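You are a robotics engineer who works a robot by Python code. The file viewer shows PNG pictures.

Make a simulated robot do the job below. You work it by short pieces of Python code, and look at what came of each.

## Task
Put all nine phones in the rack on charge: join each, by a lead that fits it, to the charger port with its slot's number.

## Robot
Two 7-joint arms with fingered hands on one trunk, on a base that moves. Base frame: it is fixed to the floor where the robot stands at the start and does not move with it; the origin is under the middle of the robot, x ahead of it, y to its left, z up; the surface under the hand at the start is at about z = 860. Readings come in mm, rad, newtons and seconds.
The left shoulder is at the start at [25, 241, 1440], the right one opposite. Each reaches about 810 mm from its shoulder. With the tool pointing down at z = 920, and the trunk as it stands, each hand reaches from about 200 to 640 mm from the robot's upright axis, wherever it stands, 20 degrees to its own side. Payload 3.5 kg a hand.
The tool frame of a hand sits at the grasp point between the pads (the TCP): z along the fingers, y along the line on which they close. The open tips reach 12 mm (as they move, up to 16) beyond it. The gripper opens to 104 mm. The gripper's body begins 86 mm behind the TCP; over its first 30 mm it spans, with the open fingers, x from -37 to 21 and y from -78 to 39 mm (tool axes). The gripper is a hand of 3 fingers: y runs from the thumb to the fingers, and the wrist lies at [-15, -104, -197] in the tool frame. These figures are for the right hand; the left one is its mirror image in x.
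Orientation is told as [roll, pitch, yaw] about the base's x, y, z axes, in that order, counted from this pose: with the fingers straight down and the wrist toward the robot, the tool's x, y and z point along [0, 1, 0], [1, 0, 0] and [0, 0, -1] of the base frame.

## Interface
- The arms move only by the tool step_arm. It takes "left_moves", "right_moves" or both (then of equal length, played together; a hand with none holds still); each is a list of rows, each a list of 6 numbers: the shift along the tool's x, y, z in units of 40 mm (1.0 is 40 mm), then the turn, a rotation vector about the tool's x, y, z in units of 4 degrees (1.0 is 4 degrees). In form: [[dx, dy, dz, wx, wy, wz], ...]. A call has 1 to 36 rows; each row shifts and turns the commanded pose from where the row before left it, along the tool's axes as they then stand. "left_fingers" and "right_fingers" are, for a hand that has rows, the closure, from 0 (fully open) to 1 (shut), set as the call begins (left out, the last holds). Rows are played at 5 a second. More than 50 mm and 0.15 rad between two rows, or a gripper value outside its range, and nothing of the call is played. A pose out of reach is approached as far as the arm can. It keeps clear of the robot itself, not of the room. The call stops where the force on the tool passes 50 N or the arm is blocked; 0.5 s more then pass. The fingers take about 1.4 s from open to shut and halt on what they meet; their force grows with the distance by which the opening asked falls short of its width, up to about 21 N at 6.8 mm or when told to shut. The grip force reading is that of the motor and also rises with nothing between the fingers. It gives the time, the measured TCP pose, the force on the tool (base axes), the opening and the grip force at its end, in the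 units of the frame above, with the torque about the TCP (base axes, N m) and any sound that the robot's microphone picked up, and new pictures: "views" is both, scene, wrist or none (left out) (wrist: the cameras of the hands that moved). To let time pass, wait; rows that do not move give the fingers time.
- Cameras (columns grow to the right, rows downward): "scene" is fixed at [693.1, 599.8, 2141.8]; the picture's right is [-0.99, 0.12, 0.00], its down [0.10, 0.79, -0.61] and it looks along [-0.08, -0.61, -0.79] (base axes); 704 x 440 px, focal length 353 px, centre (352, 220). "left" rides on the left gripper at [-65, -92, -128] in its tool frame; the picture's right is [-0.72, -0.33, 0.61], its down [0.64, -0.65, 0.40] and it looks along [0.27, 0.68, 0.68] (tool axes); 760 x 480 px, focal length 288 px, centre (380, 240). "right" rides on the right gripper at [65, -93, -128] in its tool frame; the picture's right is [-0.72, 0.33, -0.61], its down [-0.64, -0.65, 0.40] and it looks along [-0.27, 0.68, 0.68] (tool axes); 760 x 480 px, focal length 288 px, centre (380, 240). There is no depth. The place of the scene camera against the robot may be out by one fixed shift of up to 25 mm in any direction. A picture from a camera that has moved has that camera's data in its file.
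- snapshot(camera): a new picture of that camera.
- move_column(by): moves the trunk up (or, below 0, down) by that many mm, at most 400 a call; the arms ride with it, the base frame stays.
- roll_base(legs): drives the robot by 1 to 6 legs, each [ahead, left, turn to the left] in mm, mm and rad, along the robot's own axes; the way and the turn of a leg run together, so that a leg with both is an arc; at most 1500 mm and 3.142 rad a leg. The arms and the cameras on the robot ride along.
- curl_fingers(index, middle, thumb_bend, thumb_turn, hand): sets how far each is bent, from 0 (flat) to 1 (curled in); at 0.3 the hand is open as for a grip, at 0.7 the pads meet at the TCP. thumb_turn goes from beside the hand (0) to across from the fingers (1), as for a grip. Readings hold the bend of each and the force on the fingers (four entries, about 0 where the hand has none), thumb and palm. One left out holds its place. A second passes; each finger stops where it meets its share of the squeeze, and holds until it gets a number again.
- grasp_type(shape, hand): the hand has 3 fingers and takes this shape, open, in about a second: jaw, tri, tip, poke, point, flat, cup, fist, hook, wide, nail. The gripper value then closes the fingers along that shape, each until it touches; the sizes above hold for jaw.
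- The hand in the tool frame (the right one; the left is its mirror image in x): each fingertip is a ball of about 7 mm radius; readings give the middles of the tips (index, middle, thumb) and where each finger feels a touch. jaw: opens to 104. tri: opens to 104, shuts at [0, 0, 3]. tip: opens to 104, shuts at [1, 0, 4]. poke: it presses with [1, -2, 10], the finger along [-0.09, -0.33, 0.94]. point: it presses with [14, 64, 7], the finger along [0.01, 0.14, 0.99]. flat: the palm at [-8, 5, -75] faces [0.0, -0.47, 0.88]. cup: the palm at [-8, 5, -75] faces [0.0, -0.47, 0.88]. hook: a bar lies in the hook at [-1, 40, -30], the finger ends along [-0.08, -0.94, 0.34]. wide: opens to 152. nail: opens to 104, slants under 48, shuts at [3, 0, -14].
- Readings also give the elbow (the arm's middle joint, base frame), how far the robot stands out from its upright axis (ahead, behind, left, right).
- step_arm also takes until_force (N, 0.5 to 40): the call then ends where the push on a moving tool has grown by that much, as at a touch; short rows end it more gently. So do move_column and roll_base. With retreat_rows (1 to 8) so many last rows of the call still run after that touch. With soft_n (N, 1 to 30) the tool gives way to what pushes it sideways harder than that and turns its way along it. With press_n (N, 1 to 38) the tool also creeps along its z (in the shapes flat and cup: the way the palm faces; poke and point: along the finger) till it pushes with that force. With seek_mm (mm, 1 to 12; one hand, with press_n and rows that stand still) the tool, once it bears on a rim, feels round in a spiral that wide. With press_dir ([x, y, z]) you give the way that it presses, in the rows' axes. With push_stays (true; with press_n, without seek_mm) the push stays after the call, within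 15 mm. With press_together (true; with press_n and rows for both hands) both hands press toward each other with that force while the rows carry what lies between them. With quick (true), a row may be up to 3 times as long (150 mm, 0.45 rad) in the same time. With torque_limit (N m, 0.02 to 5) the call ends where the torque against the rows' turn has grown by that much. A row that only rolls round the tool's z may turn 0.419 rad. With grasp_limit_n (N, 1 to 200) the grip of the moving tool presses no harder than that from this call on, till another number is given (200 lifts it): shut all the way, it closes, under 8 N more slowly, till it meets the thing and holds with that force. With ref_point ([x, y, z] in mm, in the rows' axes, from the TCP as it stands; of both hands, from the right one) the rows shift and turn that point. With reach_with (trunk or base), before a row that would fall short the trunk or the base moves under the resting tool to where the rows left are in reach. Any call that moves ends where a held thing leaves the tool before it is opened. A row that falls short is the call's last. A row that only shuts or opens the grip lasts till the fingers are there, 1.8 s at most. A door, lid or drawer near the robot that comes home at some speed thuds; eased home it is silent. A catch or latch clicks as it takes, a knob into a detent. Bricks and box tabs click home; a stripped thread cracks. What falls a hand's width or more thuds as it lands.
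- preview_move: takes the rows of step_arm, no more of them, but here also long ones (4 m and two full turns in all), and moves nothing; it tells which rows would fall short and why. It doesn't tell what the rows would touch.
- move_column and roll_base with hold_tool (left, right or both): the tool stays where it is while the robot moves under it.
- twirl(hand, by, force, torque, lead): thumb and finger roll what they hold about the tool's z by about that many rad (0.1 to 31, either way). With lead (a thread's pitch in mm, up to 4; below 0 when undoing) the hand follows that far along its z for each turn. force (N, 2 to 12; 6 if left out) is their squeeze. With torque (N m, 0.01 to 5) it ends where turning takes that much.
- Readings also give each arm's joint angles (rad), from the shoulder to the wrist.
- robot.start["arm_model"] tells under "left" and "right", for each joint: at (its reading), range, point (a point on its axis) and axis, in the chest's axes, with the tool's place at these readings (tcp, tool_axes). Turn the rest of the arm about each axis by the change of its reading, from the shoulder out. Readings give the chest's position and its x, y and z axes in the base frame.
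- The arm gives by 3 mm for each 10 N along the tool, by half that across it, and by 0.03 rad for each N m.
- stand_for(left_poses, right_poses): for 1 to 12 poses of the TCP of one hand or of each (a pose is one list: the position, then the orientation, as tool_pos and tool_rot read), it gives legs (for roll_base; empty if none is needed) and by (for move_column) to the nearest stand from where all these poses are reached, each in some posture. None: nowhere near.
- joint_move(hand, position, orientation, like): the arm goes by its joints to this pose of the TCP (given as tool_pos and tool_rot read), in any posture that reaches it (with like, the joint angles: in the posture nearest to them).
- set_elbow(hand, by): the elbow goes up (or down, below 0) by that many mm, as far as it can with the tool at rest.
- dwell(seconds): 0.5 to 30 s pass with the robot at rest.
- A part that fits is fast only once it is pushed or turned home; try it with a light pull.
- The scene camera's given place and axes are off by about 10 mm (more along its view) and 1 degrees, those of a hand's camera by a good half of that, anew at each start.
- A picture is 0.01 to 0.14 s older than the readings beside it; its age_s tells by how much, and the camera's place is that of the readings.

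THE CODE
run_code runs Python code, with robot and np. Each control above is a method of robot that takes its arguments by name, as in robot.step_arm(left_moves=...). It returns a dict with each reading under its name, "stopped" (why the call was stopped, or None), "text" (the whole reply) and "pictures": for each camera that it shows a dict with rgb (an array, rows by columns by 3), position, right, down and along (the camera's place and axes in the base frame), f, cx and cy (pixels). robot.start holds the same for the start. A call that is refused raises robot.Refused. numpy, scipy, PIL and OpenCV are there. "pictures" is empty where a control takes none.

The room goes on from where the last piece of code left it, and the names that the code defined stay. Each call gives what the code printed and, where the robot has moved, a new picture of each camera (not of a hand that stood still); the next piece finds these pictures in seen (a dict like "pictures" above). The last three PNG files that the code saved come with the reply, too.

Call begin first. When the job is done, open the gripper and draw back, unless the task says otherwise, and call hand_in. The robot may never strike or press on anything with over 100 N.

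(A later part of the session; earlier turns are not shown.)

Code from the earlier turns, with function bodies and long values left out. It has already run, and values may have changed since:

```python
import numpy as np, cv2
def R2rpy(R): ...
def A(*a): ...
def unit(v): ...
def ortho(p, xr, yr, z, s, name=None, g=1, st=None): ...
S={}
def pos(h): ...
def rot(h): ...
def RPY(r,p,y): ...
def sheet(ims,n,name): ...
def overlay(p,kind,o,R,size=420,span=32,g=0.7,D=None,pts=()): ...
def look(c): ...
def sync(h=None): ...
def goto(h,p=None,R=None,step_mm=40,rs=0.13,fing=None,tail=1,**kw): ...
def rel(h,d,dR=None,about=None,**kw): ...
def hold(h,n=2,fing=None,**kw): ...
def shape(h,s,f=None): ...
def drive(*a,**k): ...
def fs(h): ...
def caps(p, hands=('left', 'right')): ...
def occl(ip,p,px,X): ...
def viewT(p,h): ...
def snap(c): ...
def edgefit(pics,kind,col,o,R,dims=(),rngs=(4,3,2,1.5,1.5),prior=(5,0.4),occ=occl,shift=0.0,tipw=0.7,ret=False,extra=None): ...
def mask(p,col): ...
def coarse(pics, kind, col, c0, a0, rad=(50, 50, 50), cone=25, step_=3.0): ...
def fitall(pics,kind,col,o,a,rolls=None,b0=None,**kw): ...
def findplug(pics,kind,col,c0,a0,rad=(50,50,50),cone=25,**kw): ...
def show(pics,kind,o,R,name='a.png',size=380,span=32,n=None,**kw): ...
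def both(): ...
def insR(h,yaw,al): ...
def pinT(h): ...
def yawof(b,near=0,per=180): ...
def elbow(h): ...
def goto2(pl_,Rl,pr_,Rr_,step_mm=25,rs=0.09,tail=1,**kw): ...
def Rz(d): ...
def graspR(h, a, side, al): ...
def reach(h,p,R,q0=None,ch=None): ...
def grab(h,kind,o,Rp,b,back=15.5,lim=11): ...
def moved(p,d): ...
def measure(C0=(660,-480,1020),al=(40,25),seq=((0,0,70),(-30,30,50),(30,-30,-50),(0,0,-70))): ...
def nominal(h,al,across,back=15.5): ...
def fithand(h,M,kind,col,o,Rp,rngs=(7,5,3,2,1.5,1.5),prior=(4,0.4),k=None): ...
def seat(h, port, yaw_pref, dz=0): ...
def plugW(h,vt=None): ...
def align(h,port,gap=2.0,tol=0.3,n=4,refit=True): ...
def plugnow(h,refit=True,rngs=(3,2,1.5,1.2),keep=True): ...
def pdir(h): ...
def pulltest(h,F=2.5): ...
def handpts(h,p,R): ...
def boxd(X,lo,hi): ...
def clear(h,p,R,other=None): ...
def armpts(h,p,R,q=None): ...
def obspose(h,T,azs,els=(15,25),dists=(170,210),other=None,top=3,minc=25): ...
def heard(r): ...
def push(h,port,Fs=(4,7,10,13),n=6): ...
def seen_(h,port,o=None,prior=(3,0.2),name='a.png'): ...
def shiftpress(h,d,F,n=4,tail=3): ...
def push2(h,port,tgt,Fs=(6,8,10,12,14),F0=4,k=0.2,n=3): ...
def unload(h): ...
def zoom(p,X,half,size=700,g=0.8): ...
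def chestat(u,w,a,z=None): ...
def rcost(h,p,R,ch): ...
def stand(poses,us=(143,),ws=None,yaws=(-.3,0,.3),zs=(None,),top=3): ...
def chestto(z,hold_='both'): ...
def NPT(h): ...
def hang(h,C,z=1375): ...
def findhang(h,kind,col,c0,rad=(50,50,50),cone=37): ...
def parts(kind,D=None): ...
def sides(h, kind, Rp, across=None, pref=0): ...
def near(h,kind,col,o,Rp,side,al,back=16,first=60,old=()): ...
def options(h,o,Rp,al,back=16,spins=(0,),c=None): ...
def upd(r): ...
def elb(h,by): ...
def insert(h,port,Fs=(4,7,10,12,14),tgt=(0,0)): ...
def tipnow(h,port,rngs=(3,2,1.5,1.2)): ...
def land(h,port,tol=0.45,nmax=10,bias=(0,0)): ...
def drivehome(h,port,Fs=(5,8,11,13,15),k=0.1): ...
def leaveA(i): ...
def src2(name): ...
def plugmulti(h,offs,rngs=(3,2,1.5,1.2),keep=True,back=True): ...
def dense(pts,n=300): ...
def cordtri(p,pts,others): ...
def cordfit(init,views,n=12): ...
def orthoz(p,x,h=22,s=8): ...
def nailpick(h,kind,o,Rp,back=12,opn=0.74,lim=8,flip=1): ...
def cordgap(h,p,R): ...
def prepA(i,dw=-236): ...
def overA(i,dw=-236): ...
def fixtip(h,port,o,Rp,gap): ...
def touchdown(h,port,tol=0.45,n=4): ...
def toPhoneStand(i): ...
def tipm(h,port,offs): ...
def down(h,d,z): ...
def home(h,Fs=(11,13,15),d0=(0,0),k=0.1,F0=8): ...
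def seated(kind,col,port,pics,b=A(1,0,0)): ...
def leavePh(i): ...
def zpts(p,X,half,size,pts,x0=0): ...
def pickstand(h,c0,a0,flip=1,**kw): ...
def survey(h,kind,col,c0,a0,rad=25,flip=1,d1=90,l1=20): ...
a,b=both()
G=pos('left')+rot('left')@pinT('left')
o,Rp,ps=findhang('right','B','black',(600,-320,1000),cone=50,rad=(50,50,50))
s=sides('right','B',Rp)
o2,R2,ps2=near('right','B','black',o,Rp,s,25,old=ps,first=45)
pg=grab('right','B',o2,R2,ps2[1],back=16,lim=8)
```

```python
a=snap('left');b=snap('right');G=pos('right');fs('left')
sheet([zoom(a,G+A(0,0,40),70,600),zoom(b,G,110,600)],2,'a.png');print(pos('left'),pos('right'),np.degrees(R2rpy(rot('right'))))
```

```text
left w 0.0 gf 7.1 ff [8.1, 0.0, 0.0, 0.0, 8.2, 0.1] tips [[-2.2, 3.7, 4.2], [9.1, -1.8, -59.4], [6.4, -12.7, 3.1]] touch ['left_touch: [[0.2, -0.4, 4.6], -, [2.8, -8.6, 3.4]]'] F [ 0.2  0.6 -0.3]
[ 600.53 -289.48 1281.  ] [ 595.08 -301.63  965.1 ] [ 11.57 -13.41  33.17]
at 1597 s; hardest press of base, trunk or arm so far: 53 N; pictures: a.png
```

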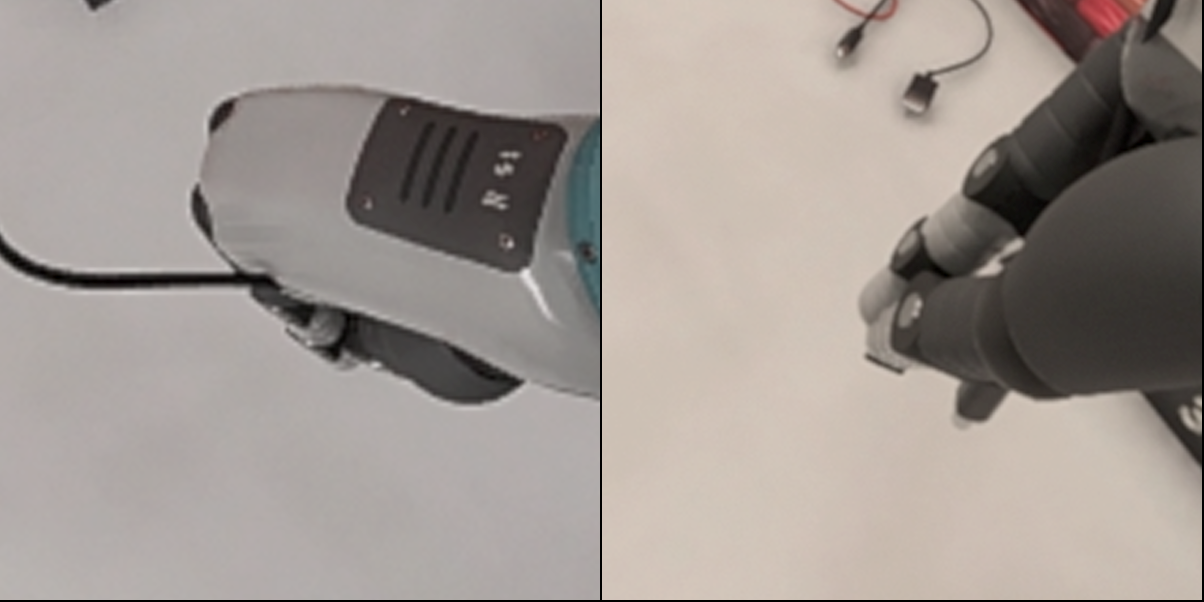

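```python
hold('right',3,0.68);sync('right');rel('right',(25,-55,15),step_mm=12,tail=0);goto('right',(640,-620,1060),RPY(20,0,20),step_mm=40,tail=0);fs('left')
for p_,r_ in(((600,-200,1235),RPY(-10,-10,0)),((600,-200,1170),RPY(-15,-5,0)),((600,-290,1060),RPY(-25,0,0)),((600,-380,950),RPY(-40,0,0))):
    r=goto('left',p_,r_,step_mm=18,rs=0.08,tail=0)
    if r['stopped']:break
fs('left');print(pos('left'),elbow('left'))
```

```text
left w 0.0 gf 6.8 ff [8.0, 0.0, 0.0, 0.0, 8.1, 0.1] tips [[-2.2, 3.7, 4.2], [9.1, -1.8, -59.4], [6.4, -12.7, 3.1]] touch ['left_touch: [[0.4, -0.1, 3.9], -, [2.9, -8.0, 2.7]]'] F [-0.5 -0.1 -0.8]
left w 0.0 gf 6.9 ff [9.7, 0.0, 0.0, 0.0, 9.6, 0.2] tips [[-2.4, 3.2, 4.4], [9.1, -1.8, -59.4], [4.5, -14.0, 4.4]] touch ['left_touch: [[1.0, -0.3, 4.3], -, [2.0, -8.1, 4.5]]'] F [-0.3  0.8 -0.5]
[ 597.87 -380.74  949.7 ] [ 355.9   -24.29 1194.3 ]
at 1612 s; hardest press of base, trunk or arm so far: 53 N; pictures: scene, right, left
```

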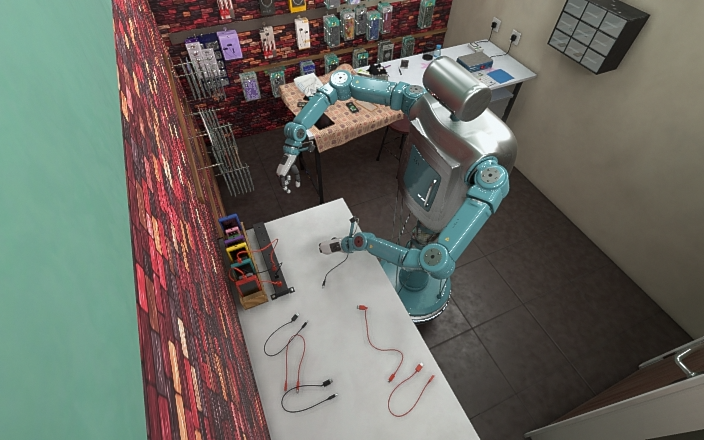

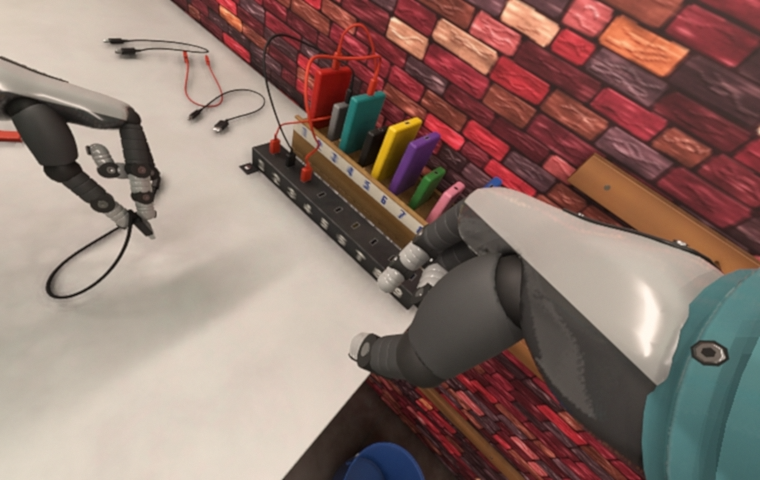

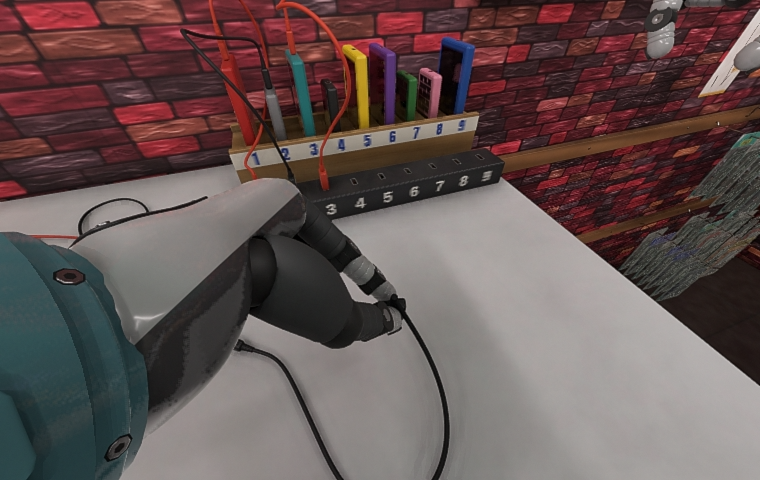

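```python
goto('left',(620,-470,915),RPY(-55,0,0),step_mm=12,rs=0.06,tail=0)
r=goto('left',(625,-480,880),RPY(-55,0,0),step_mm=3,tail=0,until_force=1.5);print(pos('left'));fs('left')
hold('left',3,0.72);sync('left');rel('left',(0,25,45),step_mm=8)
goto('left',(610,-370,990),RPY(-10,0,0),step_mm=25,tail=3);a,b=both()
sheet([ortho(a,(450,760),(-580,-200),864,1.8),ortho(b,(450,760),(-580,-200),864,1.8)],2,'a.png')
```

```text
STOP stopped in row 11 (left hand): the force on the tool changed by as much as was asked; the commanded pose now lies on the row's line, as far along as the tool got
[ 625.11 -477.03  891.4 ]
left w 0.0 gf 6.4 ff [10.0, 0.0, 0.0, 0.1, 9.7, 0.1] tips [[-2.4, 3.2, 4.4], [9.1, -1.8, -59.4], [2.9, -13.3, 3.4]] touch ['left_touch: [[0.5, -0.9, 4.2], -, [2.3, -8.1, 4.2]]'] F [-0.4  0.5  0.4]
at 1623 s; hardest press of base, trunk or arm so far: 53 N; pictures: scene, left, a.png
```

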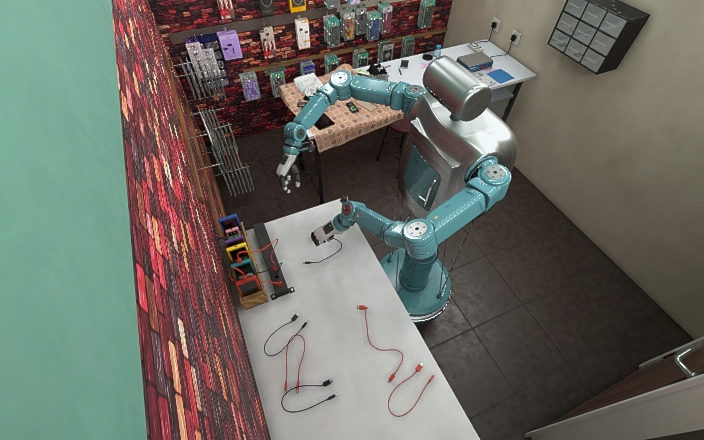

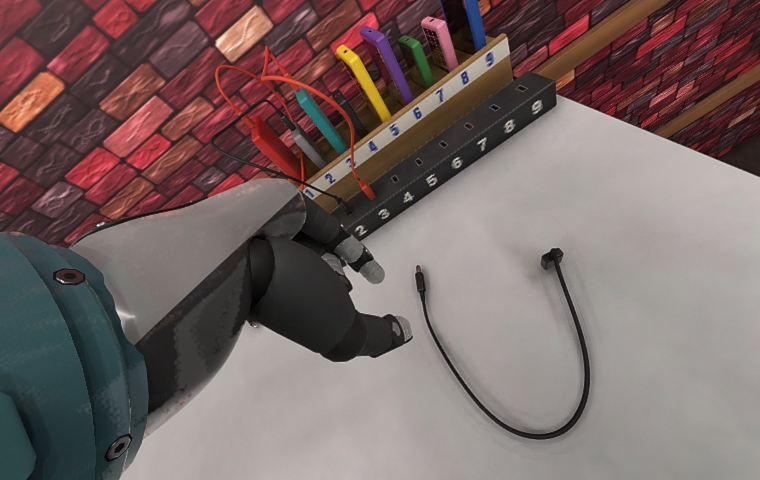

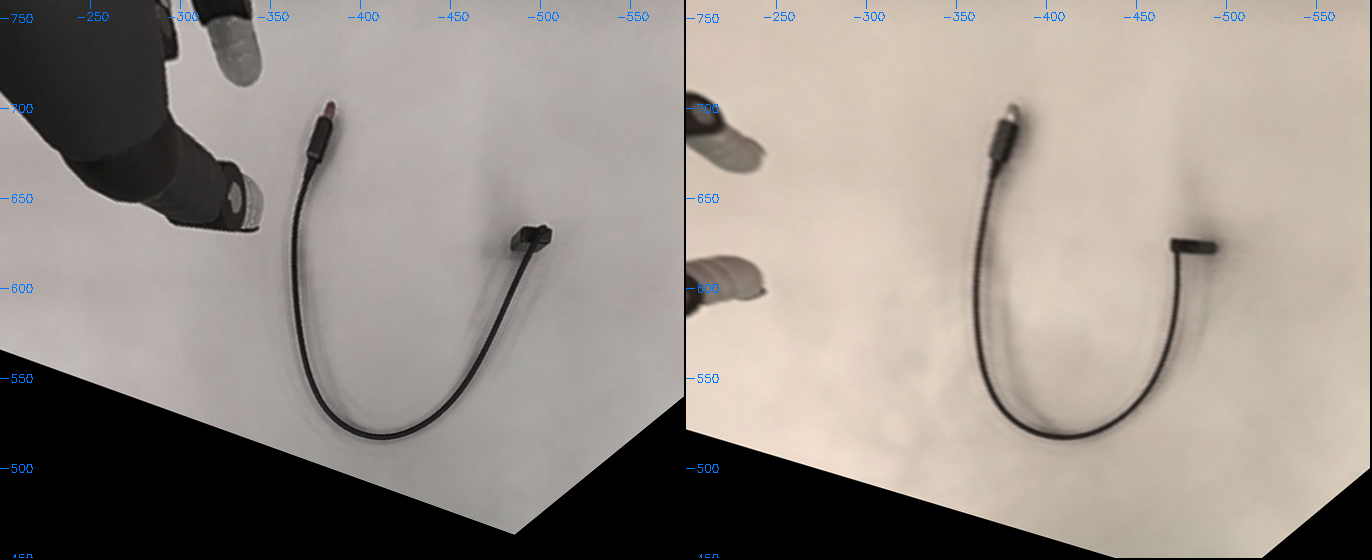

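```python
goto('left',(630,-400,920),RPY(-35,0,0),step_mm=25,tail=3);c=look('left')
ps=[a,b,c];o,Rp,info=findplug(ps,'A','black',A(624,-484,880),A(0,-.3,-.95),rad=(12,12,9),cone=37,shift=0.5);print(o,Rp[:,0],Rp[:,1],info)
show(ps,'A',o,Rp,size=420,span=45);options('left',o,Rp,37)
```

```text
[ 621.61 -489.34  869.59] [ 0.18 -0.01 -0.98] [-0.09 -1.   -0.01] {'n': 157, 'med': 0.12, 'good': 144, 'sh': [[0.0, 0.0], [-0.1, 0.2], [0.0, -0.1]], 'alt': [144, 144, 143, 65], 'coarse': 0.82}
spin 0 k 2 s 1 across W rpy [-27.   1. -95.] cord dir [ 0.45 -0.01 -0.89] e 95.2 mg 0.12 el [ 366. -249. 1211.] wr [ 602. -351. 1100.]
spin 0 k 2 s -1 across W rpy [-47.  -1.  85.] cord dir [ 0.74  0.01 -0.68] e 60.2 mg 0.03 el [ 299. -274. 1136.] wr [ 429. -502. 1037.]
spin 0 k 1 s 1 across T rpy [-36. -10.  -5.] cord dir [ 0.58  0.18 -0.79] e 0.0 mg 0.44 el [ 340. -154. 1134.] wr [ 501. -349. 1013.]
at 1624 s; hardest press of base, trunk or arm so far: 53 N; pictures: scene, left, a.png
```

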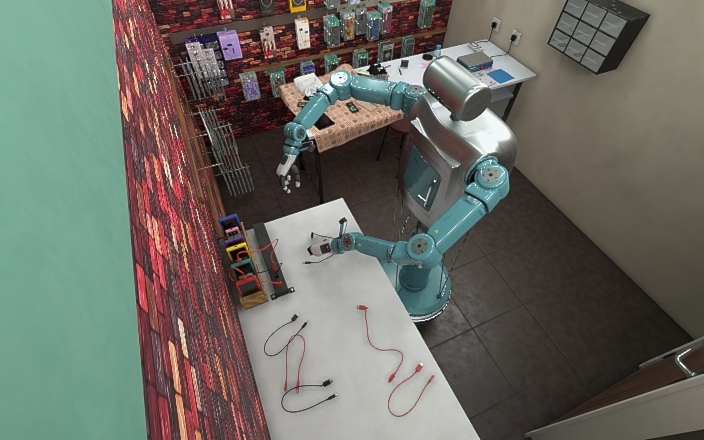

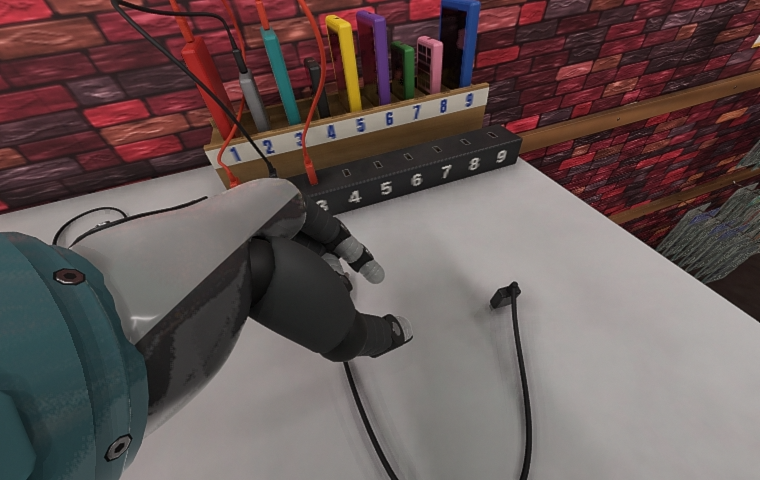

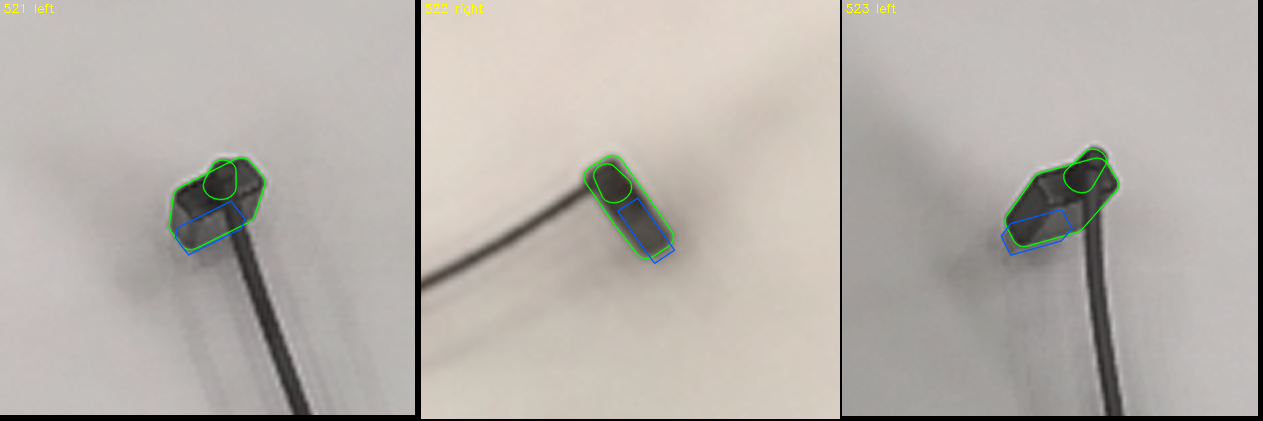

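```python
goto('left',(610,-300,1000),RPY(-20,0,0),step_mm=30,tail=0)
hold('right',4,1.0,grasp_limit_n=4)
Rr=RPY(35,0,0);goto('right',(618,-535,915),Rr,step_mm=25,tail=0);goto('right',(618,-520,892),Rr,step_mm=8,tail=2);s1=snap('left')
goto('right',(618,-478,886),Rr,step_mm=4,tail=2,until_force=2);goto('right',(618,-520,930),Rr,step_mm=12,tail=0);hold('right',3,0.72);goto('right',(620,-640,1050),RPY(20,0,10),step_mm=30,tail=2)
a,b=both();sheet([ortho(a,(480,740),(-560,-300),864,2.2),ortho(b,(480,740),(-560,-300),864,2.2)],2,'a.png')
```

```text
goto off left [-4.    0.78 -0.1 ] [-0. -0.  0.]
at 1639 s; hardest press of base, trunk or arm so far: 53 N; pictures: scene, right, left, a.png
```

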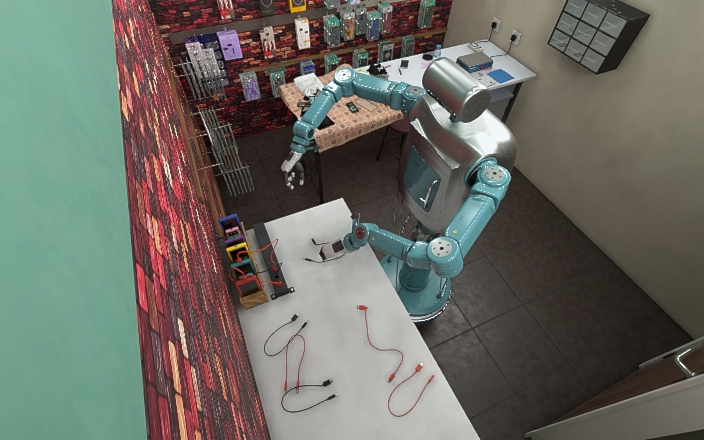

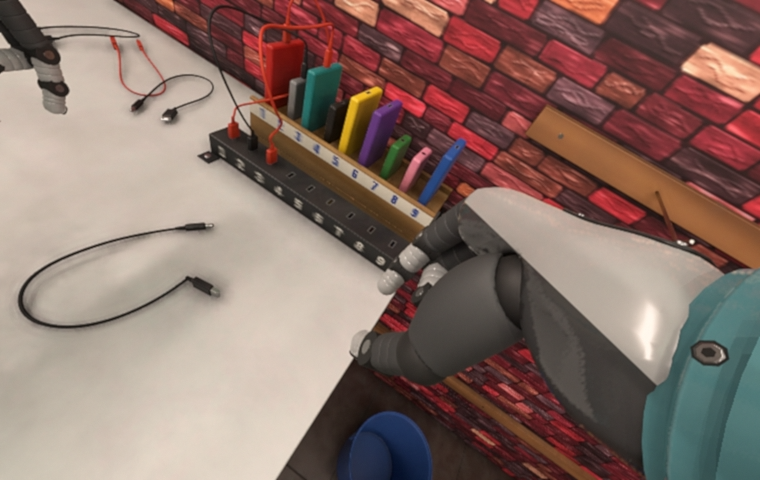

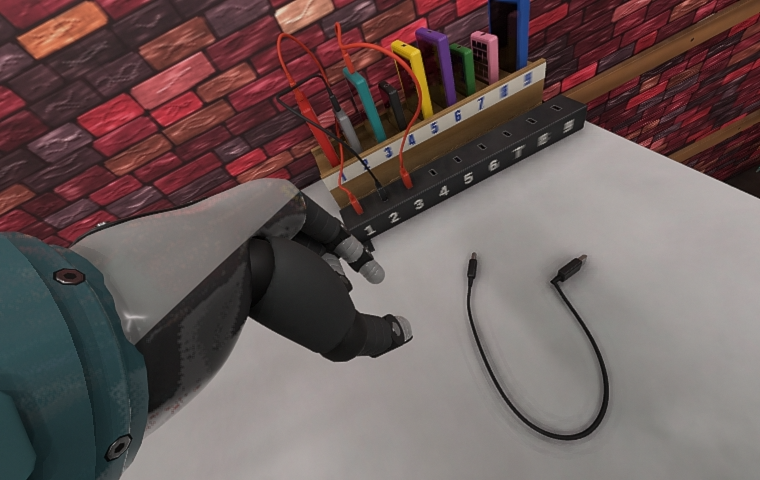

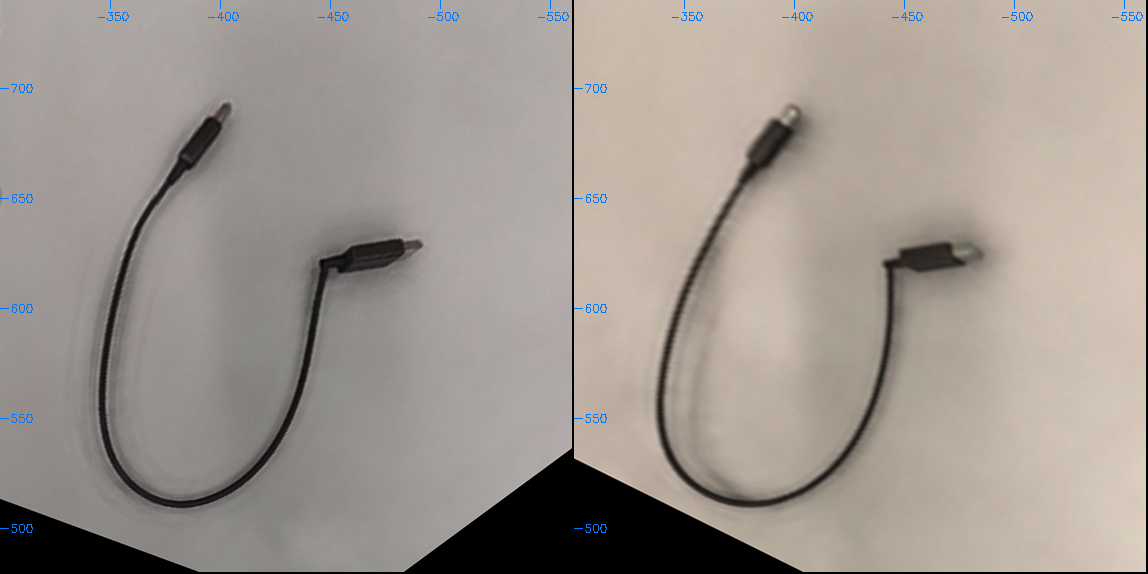

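```python
goto('right',(620,-720,1080),RPY(20,0,10),tail=0)
drive(85,-470,0,hold_tool='both');chestto(1300);shape('left','nail',0.74)
o,Rp,ps=survey('left','A','black',(624,-466),(.15,-.99))
ok,ps2=nailpick('left','A',o,Rp,opn=0.78);print(ok)
sheet([overlay(ps[1],'A',o,Rp,size=340,span=30)]+[zoom(p,o,60,340) for p in ps2],4,'a.png')
```

```text
survey [ 623.52 -477.04  868.99] a [ 0.15 -0.99  0.  ] b [-0.01 -0.   -1.  ] {'n': 215, 'med': 0.06, 'good': 207, 'sh': [[-0.1, 0.1], [0.1, -0.0]], 'alt': [207, 207, 121, 97], 'coarse': 0.93} [271, 229]
nail corr [  1.01  -1.32 -21.52]
tips z 867.5
left w 4.5 gf 5.2 ff [6.2, 0.0, 0.0, 0.0, 3.6, 0.1] tips [[-3.9, 6.9, -14.0], [9.5, -2.9, -56.3], [-2.6, -11.7, -16.6]] touch ['left_touch: [[-4.3, 5.1, -9.8], -, [-2.0, -5.9, -14.4]]'] F [0.9 0.  2.9]
left w 3.3 gf 8.8 ff [6.9, 0.0, 0.0, 0.1, 6.9, 0.0] tips [[-3.9, 6.9, -14.0], [8.8, -3.0, -57.8], [-2.0, -12.5, -15.1]] touch ['left_touch: [[-0.9, 2.5, -11.0], -, [-0.9, -6.7, -11.6]]'] F [-0.5 -0.1 -0.4]
True
at 1662 s; hardest press of base, trunk or arm so far: 53 N; pictures: scene, right, left, a.png
```

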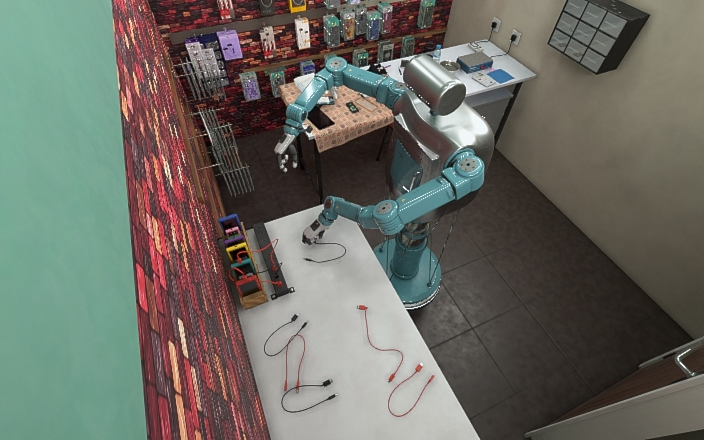

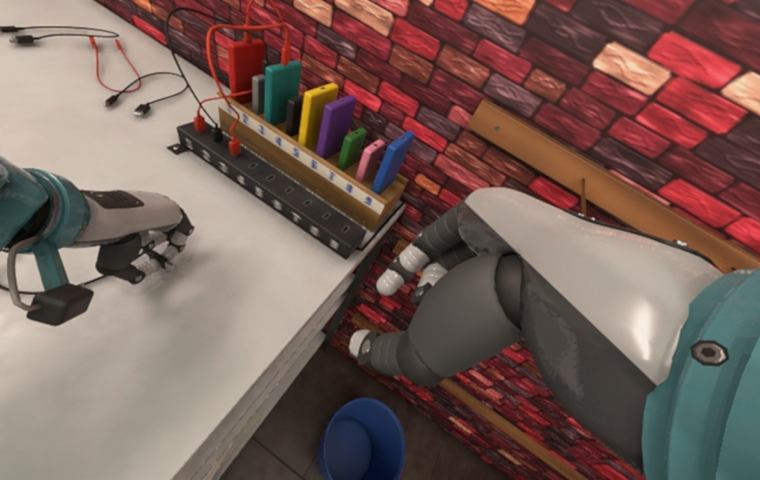

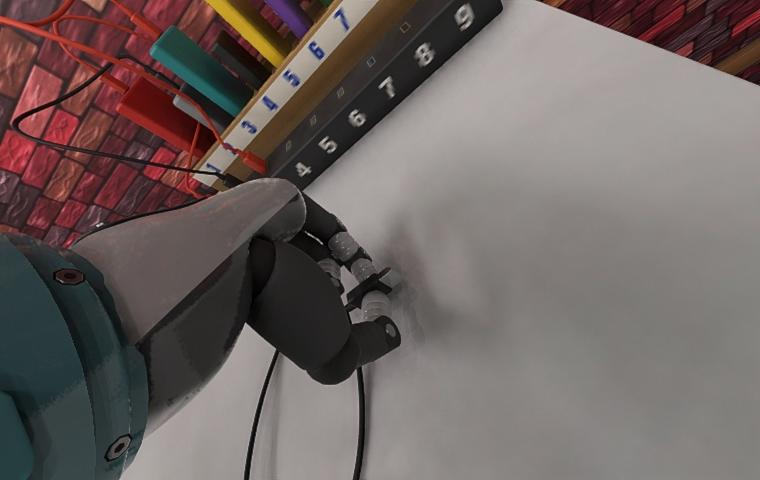

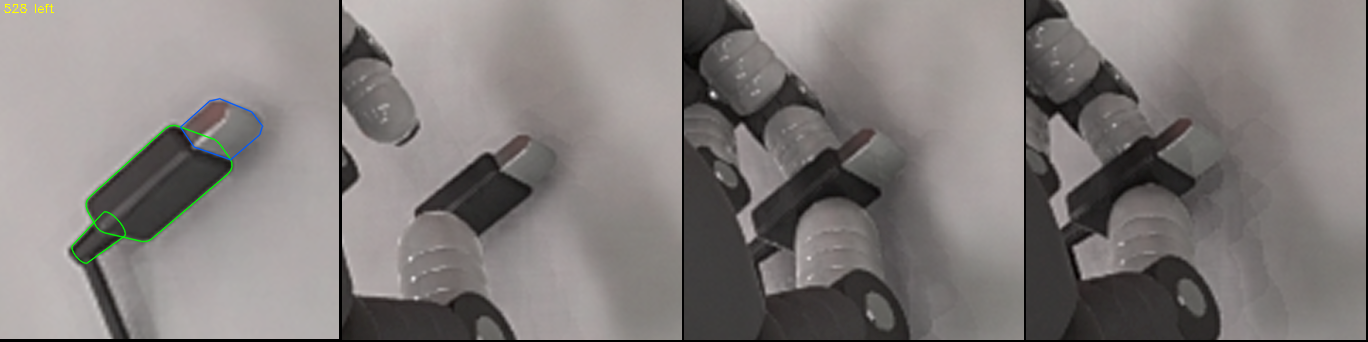

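```python
hold('left',2,1.0,grasp_limit_n=10);goto('left',(610,-470,960),RPY(-15,0,5),step_mm=12,rs=0.06,tail=0)
drive(70,-400,0,hold_tool='both');chestto(1330)
hang('left',(590,-500),z=1355)
goto('right',(600,-680,1020),RPY(25,0,0));upd(robot.dwell(seconds=30));upd(robot.dwell(seconds=15));fs('left')
o,Rp,ps=findhang('right','B','black',(590,-500,1000))
show(ps,'B',o,Rp,size=420,span=40)
```

```text
left w 2.7 gf 9.5 ff [8.9, 0.0, 0.1, 0.1, 9.0, 0.0] tips [[-5.6, 5.3, -14.2], [8.8, -3.0, -57.8], [-3.9, -11.9, -14.9]] touch ['left_touch: [[-3.6, 1.8, -12.2], -, [-4.1, -5.0, -13.9]]'] F [-0.4  0.7 -1.1]
left w 2.5 gf 10.1 ff [8.5, 0.0, 0.1, 0.0, 8.5, 0.1] tips [[-4.0, 5.8, -14.3], [9.3, -1.9, -59.0], [-2.9, -12.3, -14.8]] touch ['left_touch: [[-2.7, 2.0, -14.2], -, [-2.9, -6.5, -13.4]]'] F [-0.5  0.   0. ]
hanging [ 592.89 -479.04 1004.01] a [ 0.01  0.01 -1.  ] b [ 0.22 -0.98 -0.  ] c [-0.98 -0.22 -0.01] {'n': 223, 'med': 0.08, 'good': 223, 'sh': [[0.5, -0.0], [-1.3, -0.0]], 'alt': [223, 206], 'coarse': 0.9}
at 1726 s; hardest press of base, trunk or arm so far: 53 N; pictures: scene, right, left, a.png
```

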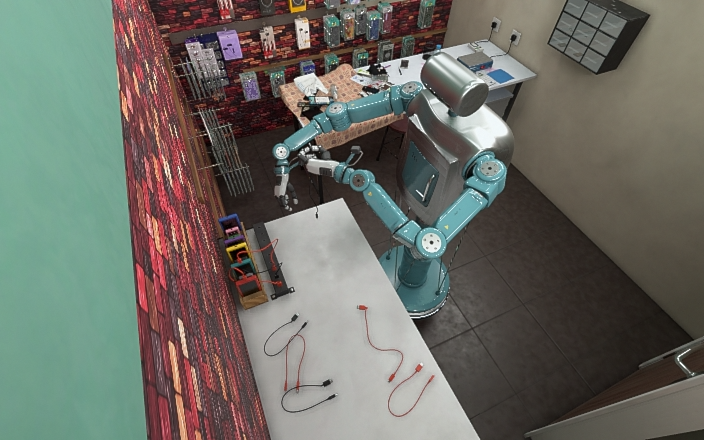

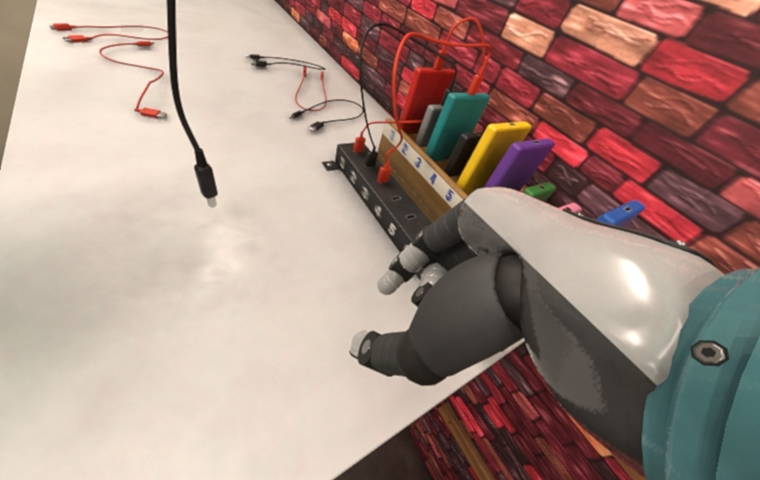

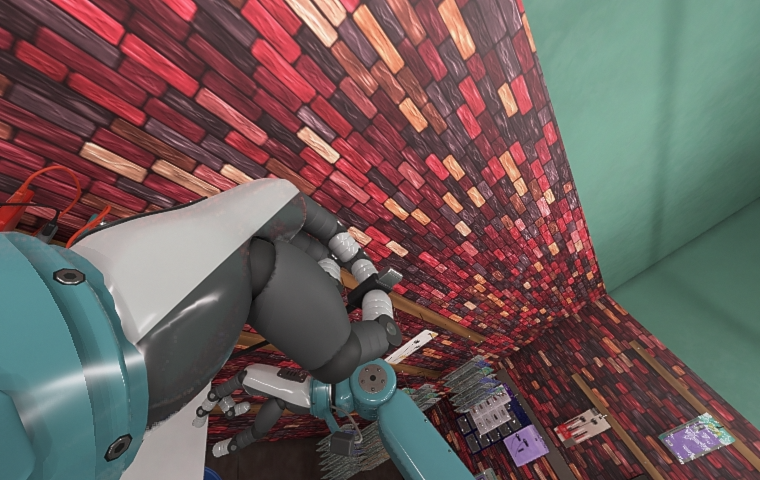

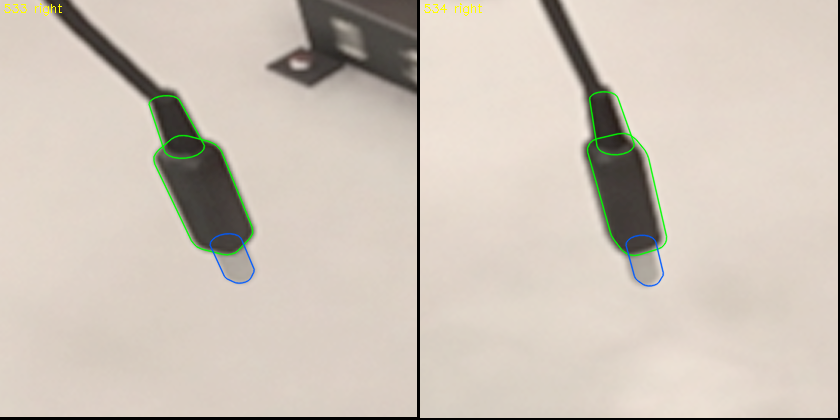

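```python
code='''
def grab2(h,kind,col,o,Rp,ps,side,al,back=16,lim=8,tol=0.35):
    k=1 if abs(side@Rp[:,1])>.7 else 2;sg=np.sign(side@Rp[:,k]);V=list(ps)
    R=graspR(h,Rp[:,0],side,al);G=o-back*Rp[:,0];ap=unit(side*0.8+R[:,2]*0.4)
    goto(h,G-R@pinT(h)-ap*45,R,step_mm=25,tail=3);V.append(look(h))
    goto(h,G-R@pinT(h)-side*22,R,step_mm=15,tail=4);V.append(look(h))
    o,Rp,i3=edgefit(V,kind,col,o,Rp,prior=(2,0.2),rngs=(7,5,3,2,1.5),shift=1);print('views',i3)
    side=sg*Rp[:,k];R=graspR(h,Rp[:,0],side,al);G=o-back*Rp[:,0]
    goto(h,G-R@pinT(h)-side*10,R,step_mm=8,rs=0.05,tail=4)
    for it in range(5):
        b=look(h);o2,R2,i2=edgefit([b],kind,col,o,Rp,prior=(0.8,0.03),rngs=(5,3,2,1.5))
        d=o2-back*R2[:,0]-(b['vt'][0]+b['vt'][1]@pinT(h));dt=b['vt'][1].T@d;print('off',dt,'moved',(o2-o).round(1),i2)
        if it and abs(d@side)<tol and np.linalg.norm(d)<1.5:break
        rel(h,d,step_mm=5,tail=4)
    hold(h,5,1.0,grasp_limit_n=3);fs(h);p1=look(h)
    ok=S[h+'_finger forces'][0]>1
    if ok:hold(h,2,1.0,grasp_limit_n=5.5);hold(h,3,1.0,grasp_limit_n=lim);fs(h)
    p2=look(h);G=pos(h)+rot(h)@pinT(h)
    sheet([overlay(b,kind,o2,R2,size=400,span=35),zoom(p1,G,45,400),zoom(p2,G,45,400)],3,'a.png')
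    return ok and S[h+'_finger forces'][0]>2
'''
open('lib42.py','w').write(code);exec(code)
s=sides('right','B',Rp);ok=grab2('right','B','black',o,Rp,ps,s,25);print(ok)
```

```text
grasp yaw 13
views {'n': 353, 'med': 0.09, 'good': 349, 'sh': [[-0.1, 0.3], [-1.6, 0.0], [-0.4, 0.2], [1.6, -0.5]]}
off [8.94 1.5  4.6 ] moved [ 1.1 -0.7 -0. ] {'n': 69, 'med': 0.08, 'good': 68}
off [-0.39  0.38 -1.36] moved [ 1.5 -1.4  0.3] {'n': 44, 'med': 0.05, 'good': 43}
off [-0.63 -0.31  0.27] moved [ 1.3 -1.6  0.3] {'n': 44, 'med': 0.04, 'good': 43}
off [ 0.89 -0.54  0.49] moved [ 1.6 -1.6  0.3] {'n': 49, 'med': 0.05, 'good': 48}
off [0.31 0.37 0.37] moved [ 1.7 -1.5  0.4] {'n': 51, 'med': 0.05, 'good': 51}
right w 0.0 gf 2.9 ff [3.7, 0.0, 0.0, 0.0, 3.9, 0.0] tips [[1.0, 7.0, 5.5], [-9.2, -3.5, -51.9], [0.3, -6.7, 2.8]] touch ['right_touch: [[1.0, 4.8, 4.1], -, [-0.2, -4.5, 3.2]]'] F [ 0.2 -0.6  0.8]
right w 0.0 gf 8.5 ff [8.2, 0.0, 0.0, 0.1, 8.2, 0.0] tips [[0.6, 5.9, 4.7], [-7.2, -2.2, -58.3], [0.0, -5.8, 3.2]] touch ['right_touch: [[0.3, 4.2, 4.5], -, [0.0, -4.2, 2.5]]'] F [0.1 0.6 0.1]
True
at 1741 s; hardest press of base, trunk or arm so far: 53 N; pictures: scene, right, a.png
```

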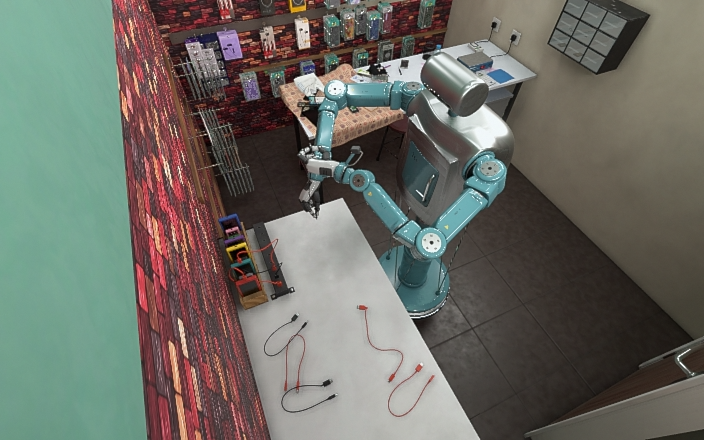

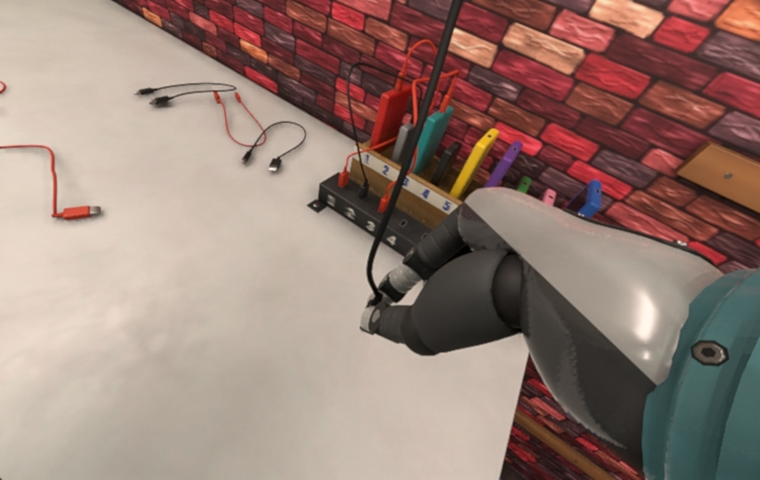

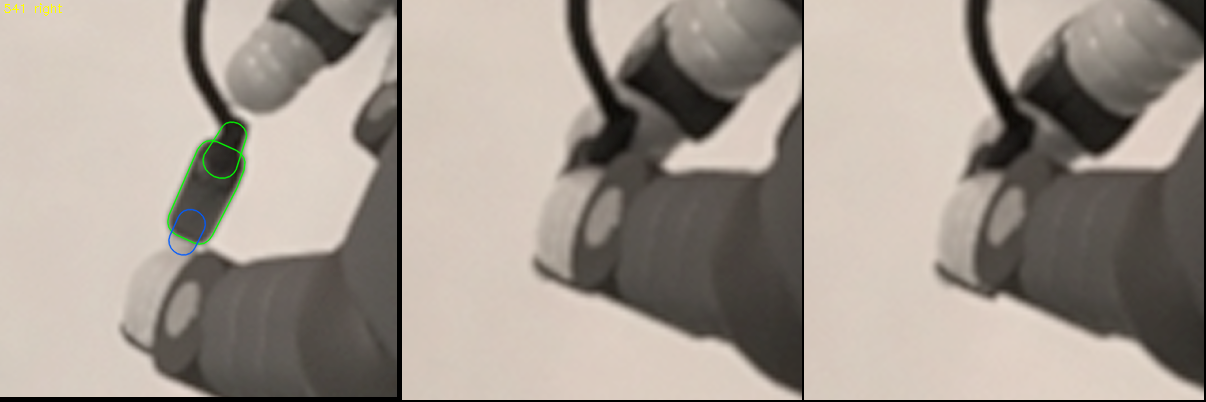

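```python
code='''
def swap(col):
    goto2((600,-380,1280),RPY(-90,0,0),(600,-520,1080),RPY(15,-5,10),step_mm=15,rs=0.07,tail=0)
    goto2((600,-400,1130),RPY(-90,0,0),(600,-520,1275),RPY(0,-10,0),step_mm=15,rs=0.07,tail=3);fs('right')
    if S['right_finger forces'][0]<2:raise RuntimeError('right lost it')
    hold('left',4,0.55);sync('left');goto('left',(600,-300,1130),step_mm=15);shape('left','tip',0.72);goto('left',(610,-320,1020),RPY(-25,0,0),step_mm=25)
    upd(robot.dwell(seconds=30));fs('right')
    o,Rp,ps=findhang('left','A',col,(590,-480,985),cone=50,rad=(60,60,60))
    options('left',o,Rp,37);show(ps,'A',o,Rp,size=420,span=45);return o,Rp,ps
'''
open('lib43.py','w').write(code);exec(code)
hold('right',1,1.0,grasp_limit_n=7)
o,Rp,ps=swap('black')
```

```text
right w 0.0 gf 6.9 ff [8.0, 0.0, 0.0, 0.0, 8.0, 0.0] tips [[1.0, 6.0, 5.1], [-7.2, -2.2, -58.3], [-0.4, -5.4, 2.8]] touch ['right_touch: [[1.6, 3.8, 4.9], -, [-0.8, -3.9, 2.6]]'] F [ 0.2  0.6 -0.5]
right w 0.0 gf 6.7 ff [7.9, 0.0, 0.0, 0.0, 8.1, 0.1] tips [[1.0, 6.0, 5.1], [-7.2, -2.2, -58.3], [-0.4, -5.4, 2.8]] touch ['right_touch: [[0.9, 4.6, 3.6], -, [-0.9, -4.3, 3.4]]'] F [-0.8 -0.2  0. ]
hanging [ 597.08 -524.82  948.77] a [-0.06 -0.01 -1.  ] b [-0.55 -0.83  0.05] c [-0.83  0.56  0.05] {'n': 214, 'med': 0.09, 'good': 211, 'sh': [[0.9, -0.5], [-0.5, 1.3]], 'alt': [211, 211, 65, 62], 'coarse': 0.89}
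spin 0 k 2 s -1 across W rpy [-34.   3.  56.] cord dir [ 0.56 -0.05 -0.83] e 0.0 mg 0.04 el [ 358. -292. 1231.] wr [ 441. -537. 1124.]
spin 0 k 1 s 1 across T rpy [-40.   3. -34.] cord dir [ 0.64 -0.05 -0.77] e 0.0 mg 0.09 el [ 390. -231. 1257.] wr [ 593. -356. 1112.]
at 1790 s; hardest press of base, trunk or arm so far: 53 N; pictures: scene, right, left, a.png
```

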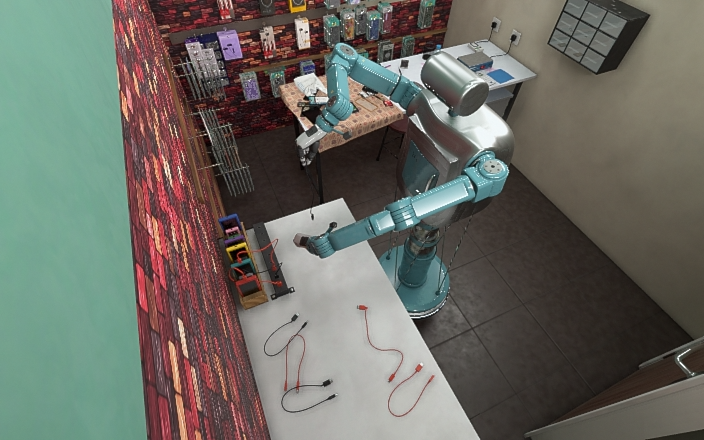

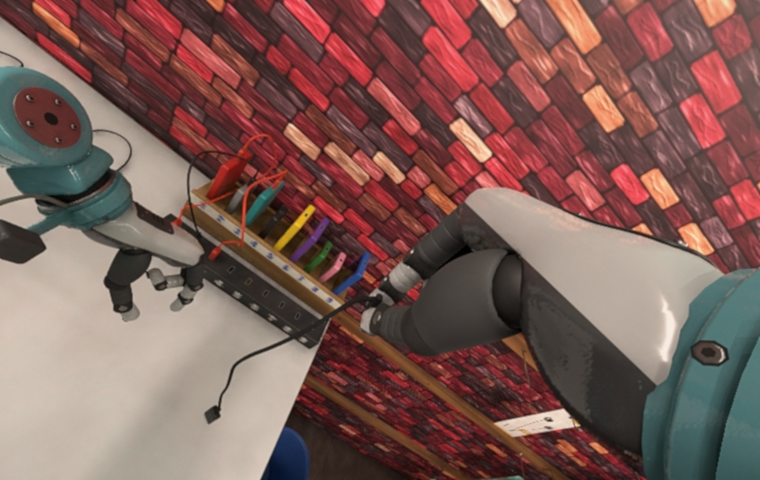

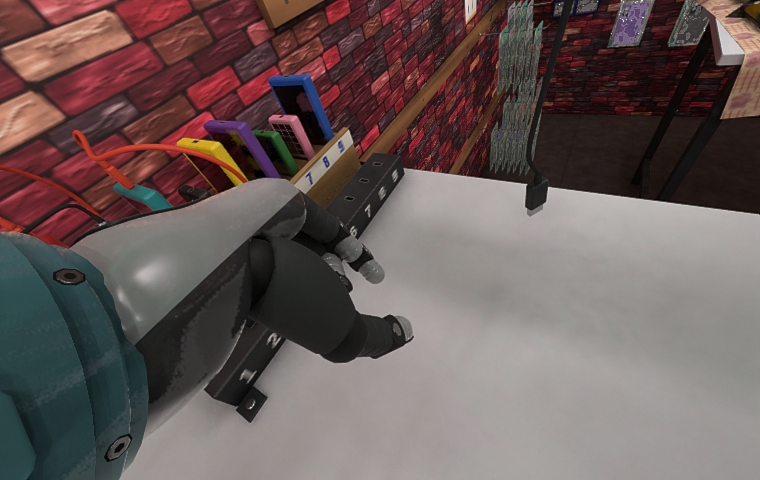

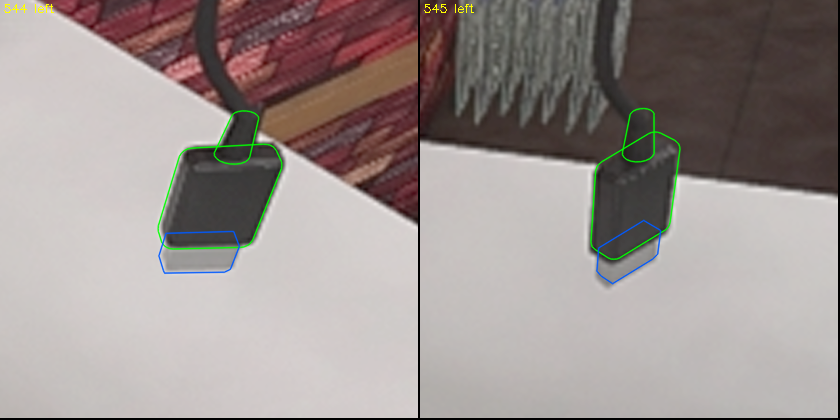

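```python
drive(85,-470,0,hold_tool='both');upd(robot.dwell(seconds=20))
o,Rp,ps=findhang('left','A','black',(597,-525,962),cone=25,rad=(20,20,20));options('left',o,Rp,37)
s=Rp[:,1]*np.sign(-Rp[1,1]);ok=grab2('left','A','black',o,Rp,ps,s,37,lim=11,tol=0.6);print(ok);fs('right')
```

```text
hanging [ 597.51 -520.36  947.93] a [-0.07  0.01 -1.  ] b [-0.53 -0.85  0.03] c [-0.84  0.53  0.06] {'n': 251, 'med': 0.11, 'good': 243, 'sh': [[0.7, -0.4], [-0.2, 0.9]], 'alt': [243, 243, 89, 52], 'coarse': 0.98}
spin 0 k 2 s -1 across W rpy [-33.   2.  58.] cord dir [ 0.55 -0.03 -0.83] e 0.0 mg 0.03 el [ 408. -292. 1247.] wr [ 443. -540. 1124.]
spin 0 k 1 s 1 across T rpy [-39.   4. -32.] cord dir [ 0.63 -0.06 -0.78] e 0.0 mg 0.17 el [ 424. -219. 1293.] wr [ 590. -355. 1114.]
views {'n': 436, 'med': 0.11, 'good': 428, 'sh': [[1.1, -0.6], [-0.4, 0.6], [-0.0, 0.1], [-0.2, 0.6]]}
off [-8.07 -0.31  5.9 ] moved [-0.   0.2 -0.4] {'n': 72, 'med': 0.1, 'good': 71}
off [ 0.43  1.11 -0.52] moved [ 0.   0.6 -0.3] {'n': 41, 'med': 0.05, 'good': 41}
off [-0.37 -0.44 -0.68] moved [-0.1  0.2 -0.1] {'n': 40, 'med': 0.07, 'good': 40}
left w 0.1 gf 2.6 ff [4.2, 0.0, 0.0, 0.0, 4.1, 0.0] tips [[-1.4, 9.5, 4.6], [9.5, -4.3, -53.0], [0.6, -10.2, 3.2]] touch ['left_touch: [[-0.6, 3.9, 4.2], -, [0.7, -3.9, 3.6]]'] F [ 0.8 -0.   0.7]
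left w 0.1 gf 10.6 ff [11.3, 0.0, 0.0, 0.0, 11.3, 0.0] tips [[-2.2, 8.8, 5.4], [9.3, -2.1, -58.2], [0.7, -9.1, 2.7]] touch ['left_touch: [[-1.7, 4.5, 3.9], -, [-1.2, -3.3, 3.3]]'] F [-0.2  0.5  0. ]
True
right w 0.0 gf 6.5 ff [9.0, 0.0, 0.1, 0.1, 8.9, 0.0] tips [[0.4, 4.7, 4.4], [-7.2, -2.2, -58.3], [-2.3, -7.4, 3.3]] touch ['right_touch: [[1.3, 3.0, 4.4], -, [-2.0, -4.8, 4.3]]'] F [-0.   0.6 -0.3]
at 1828 s; hardest press of base, trunk or arm so far: 53 N; pictures: scene, left, a.png
```

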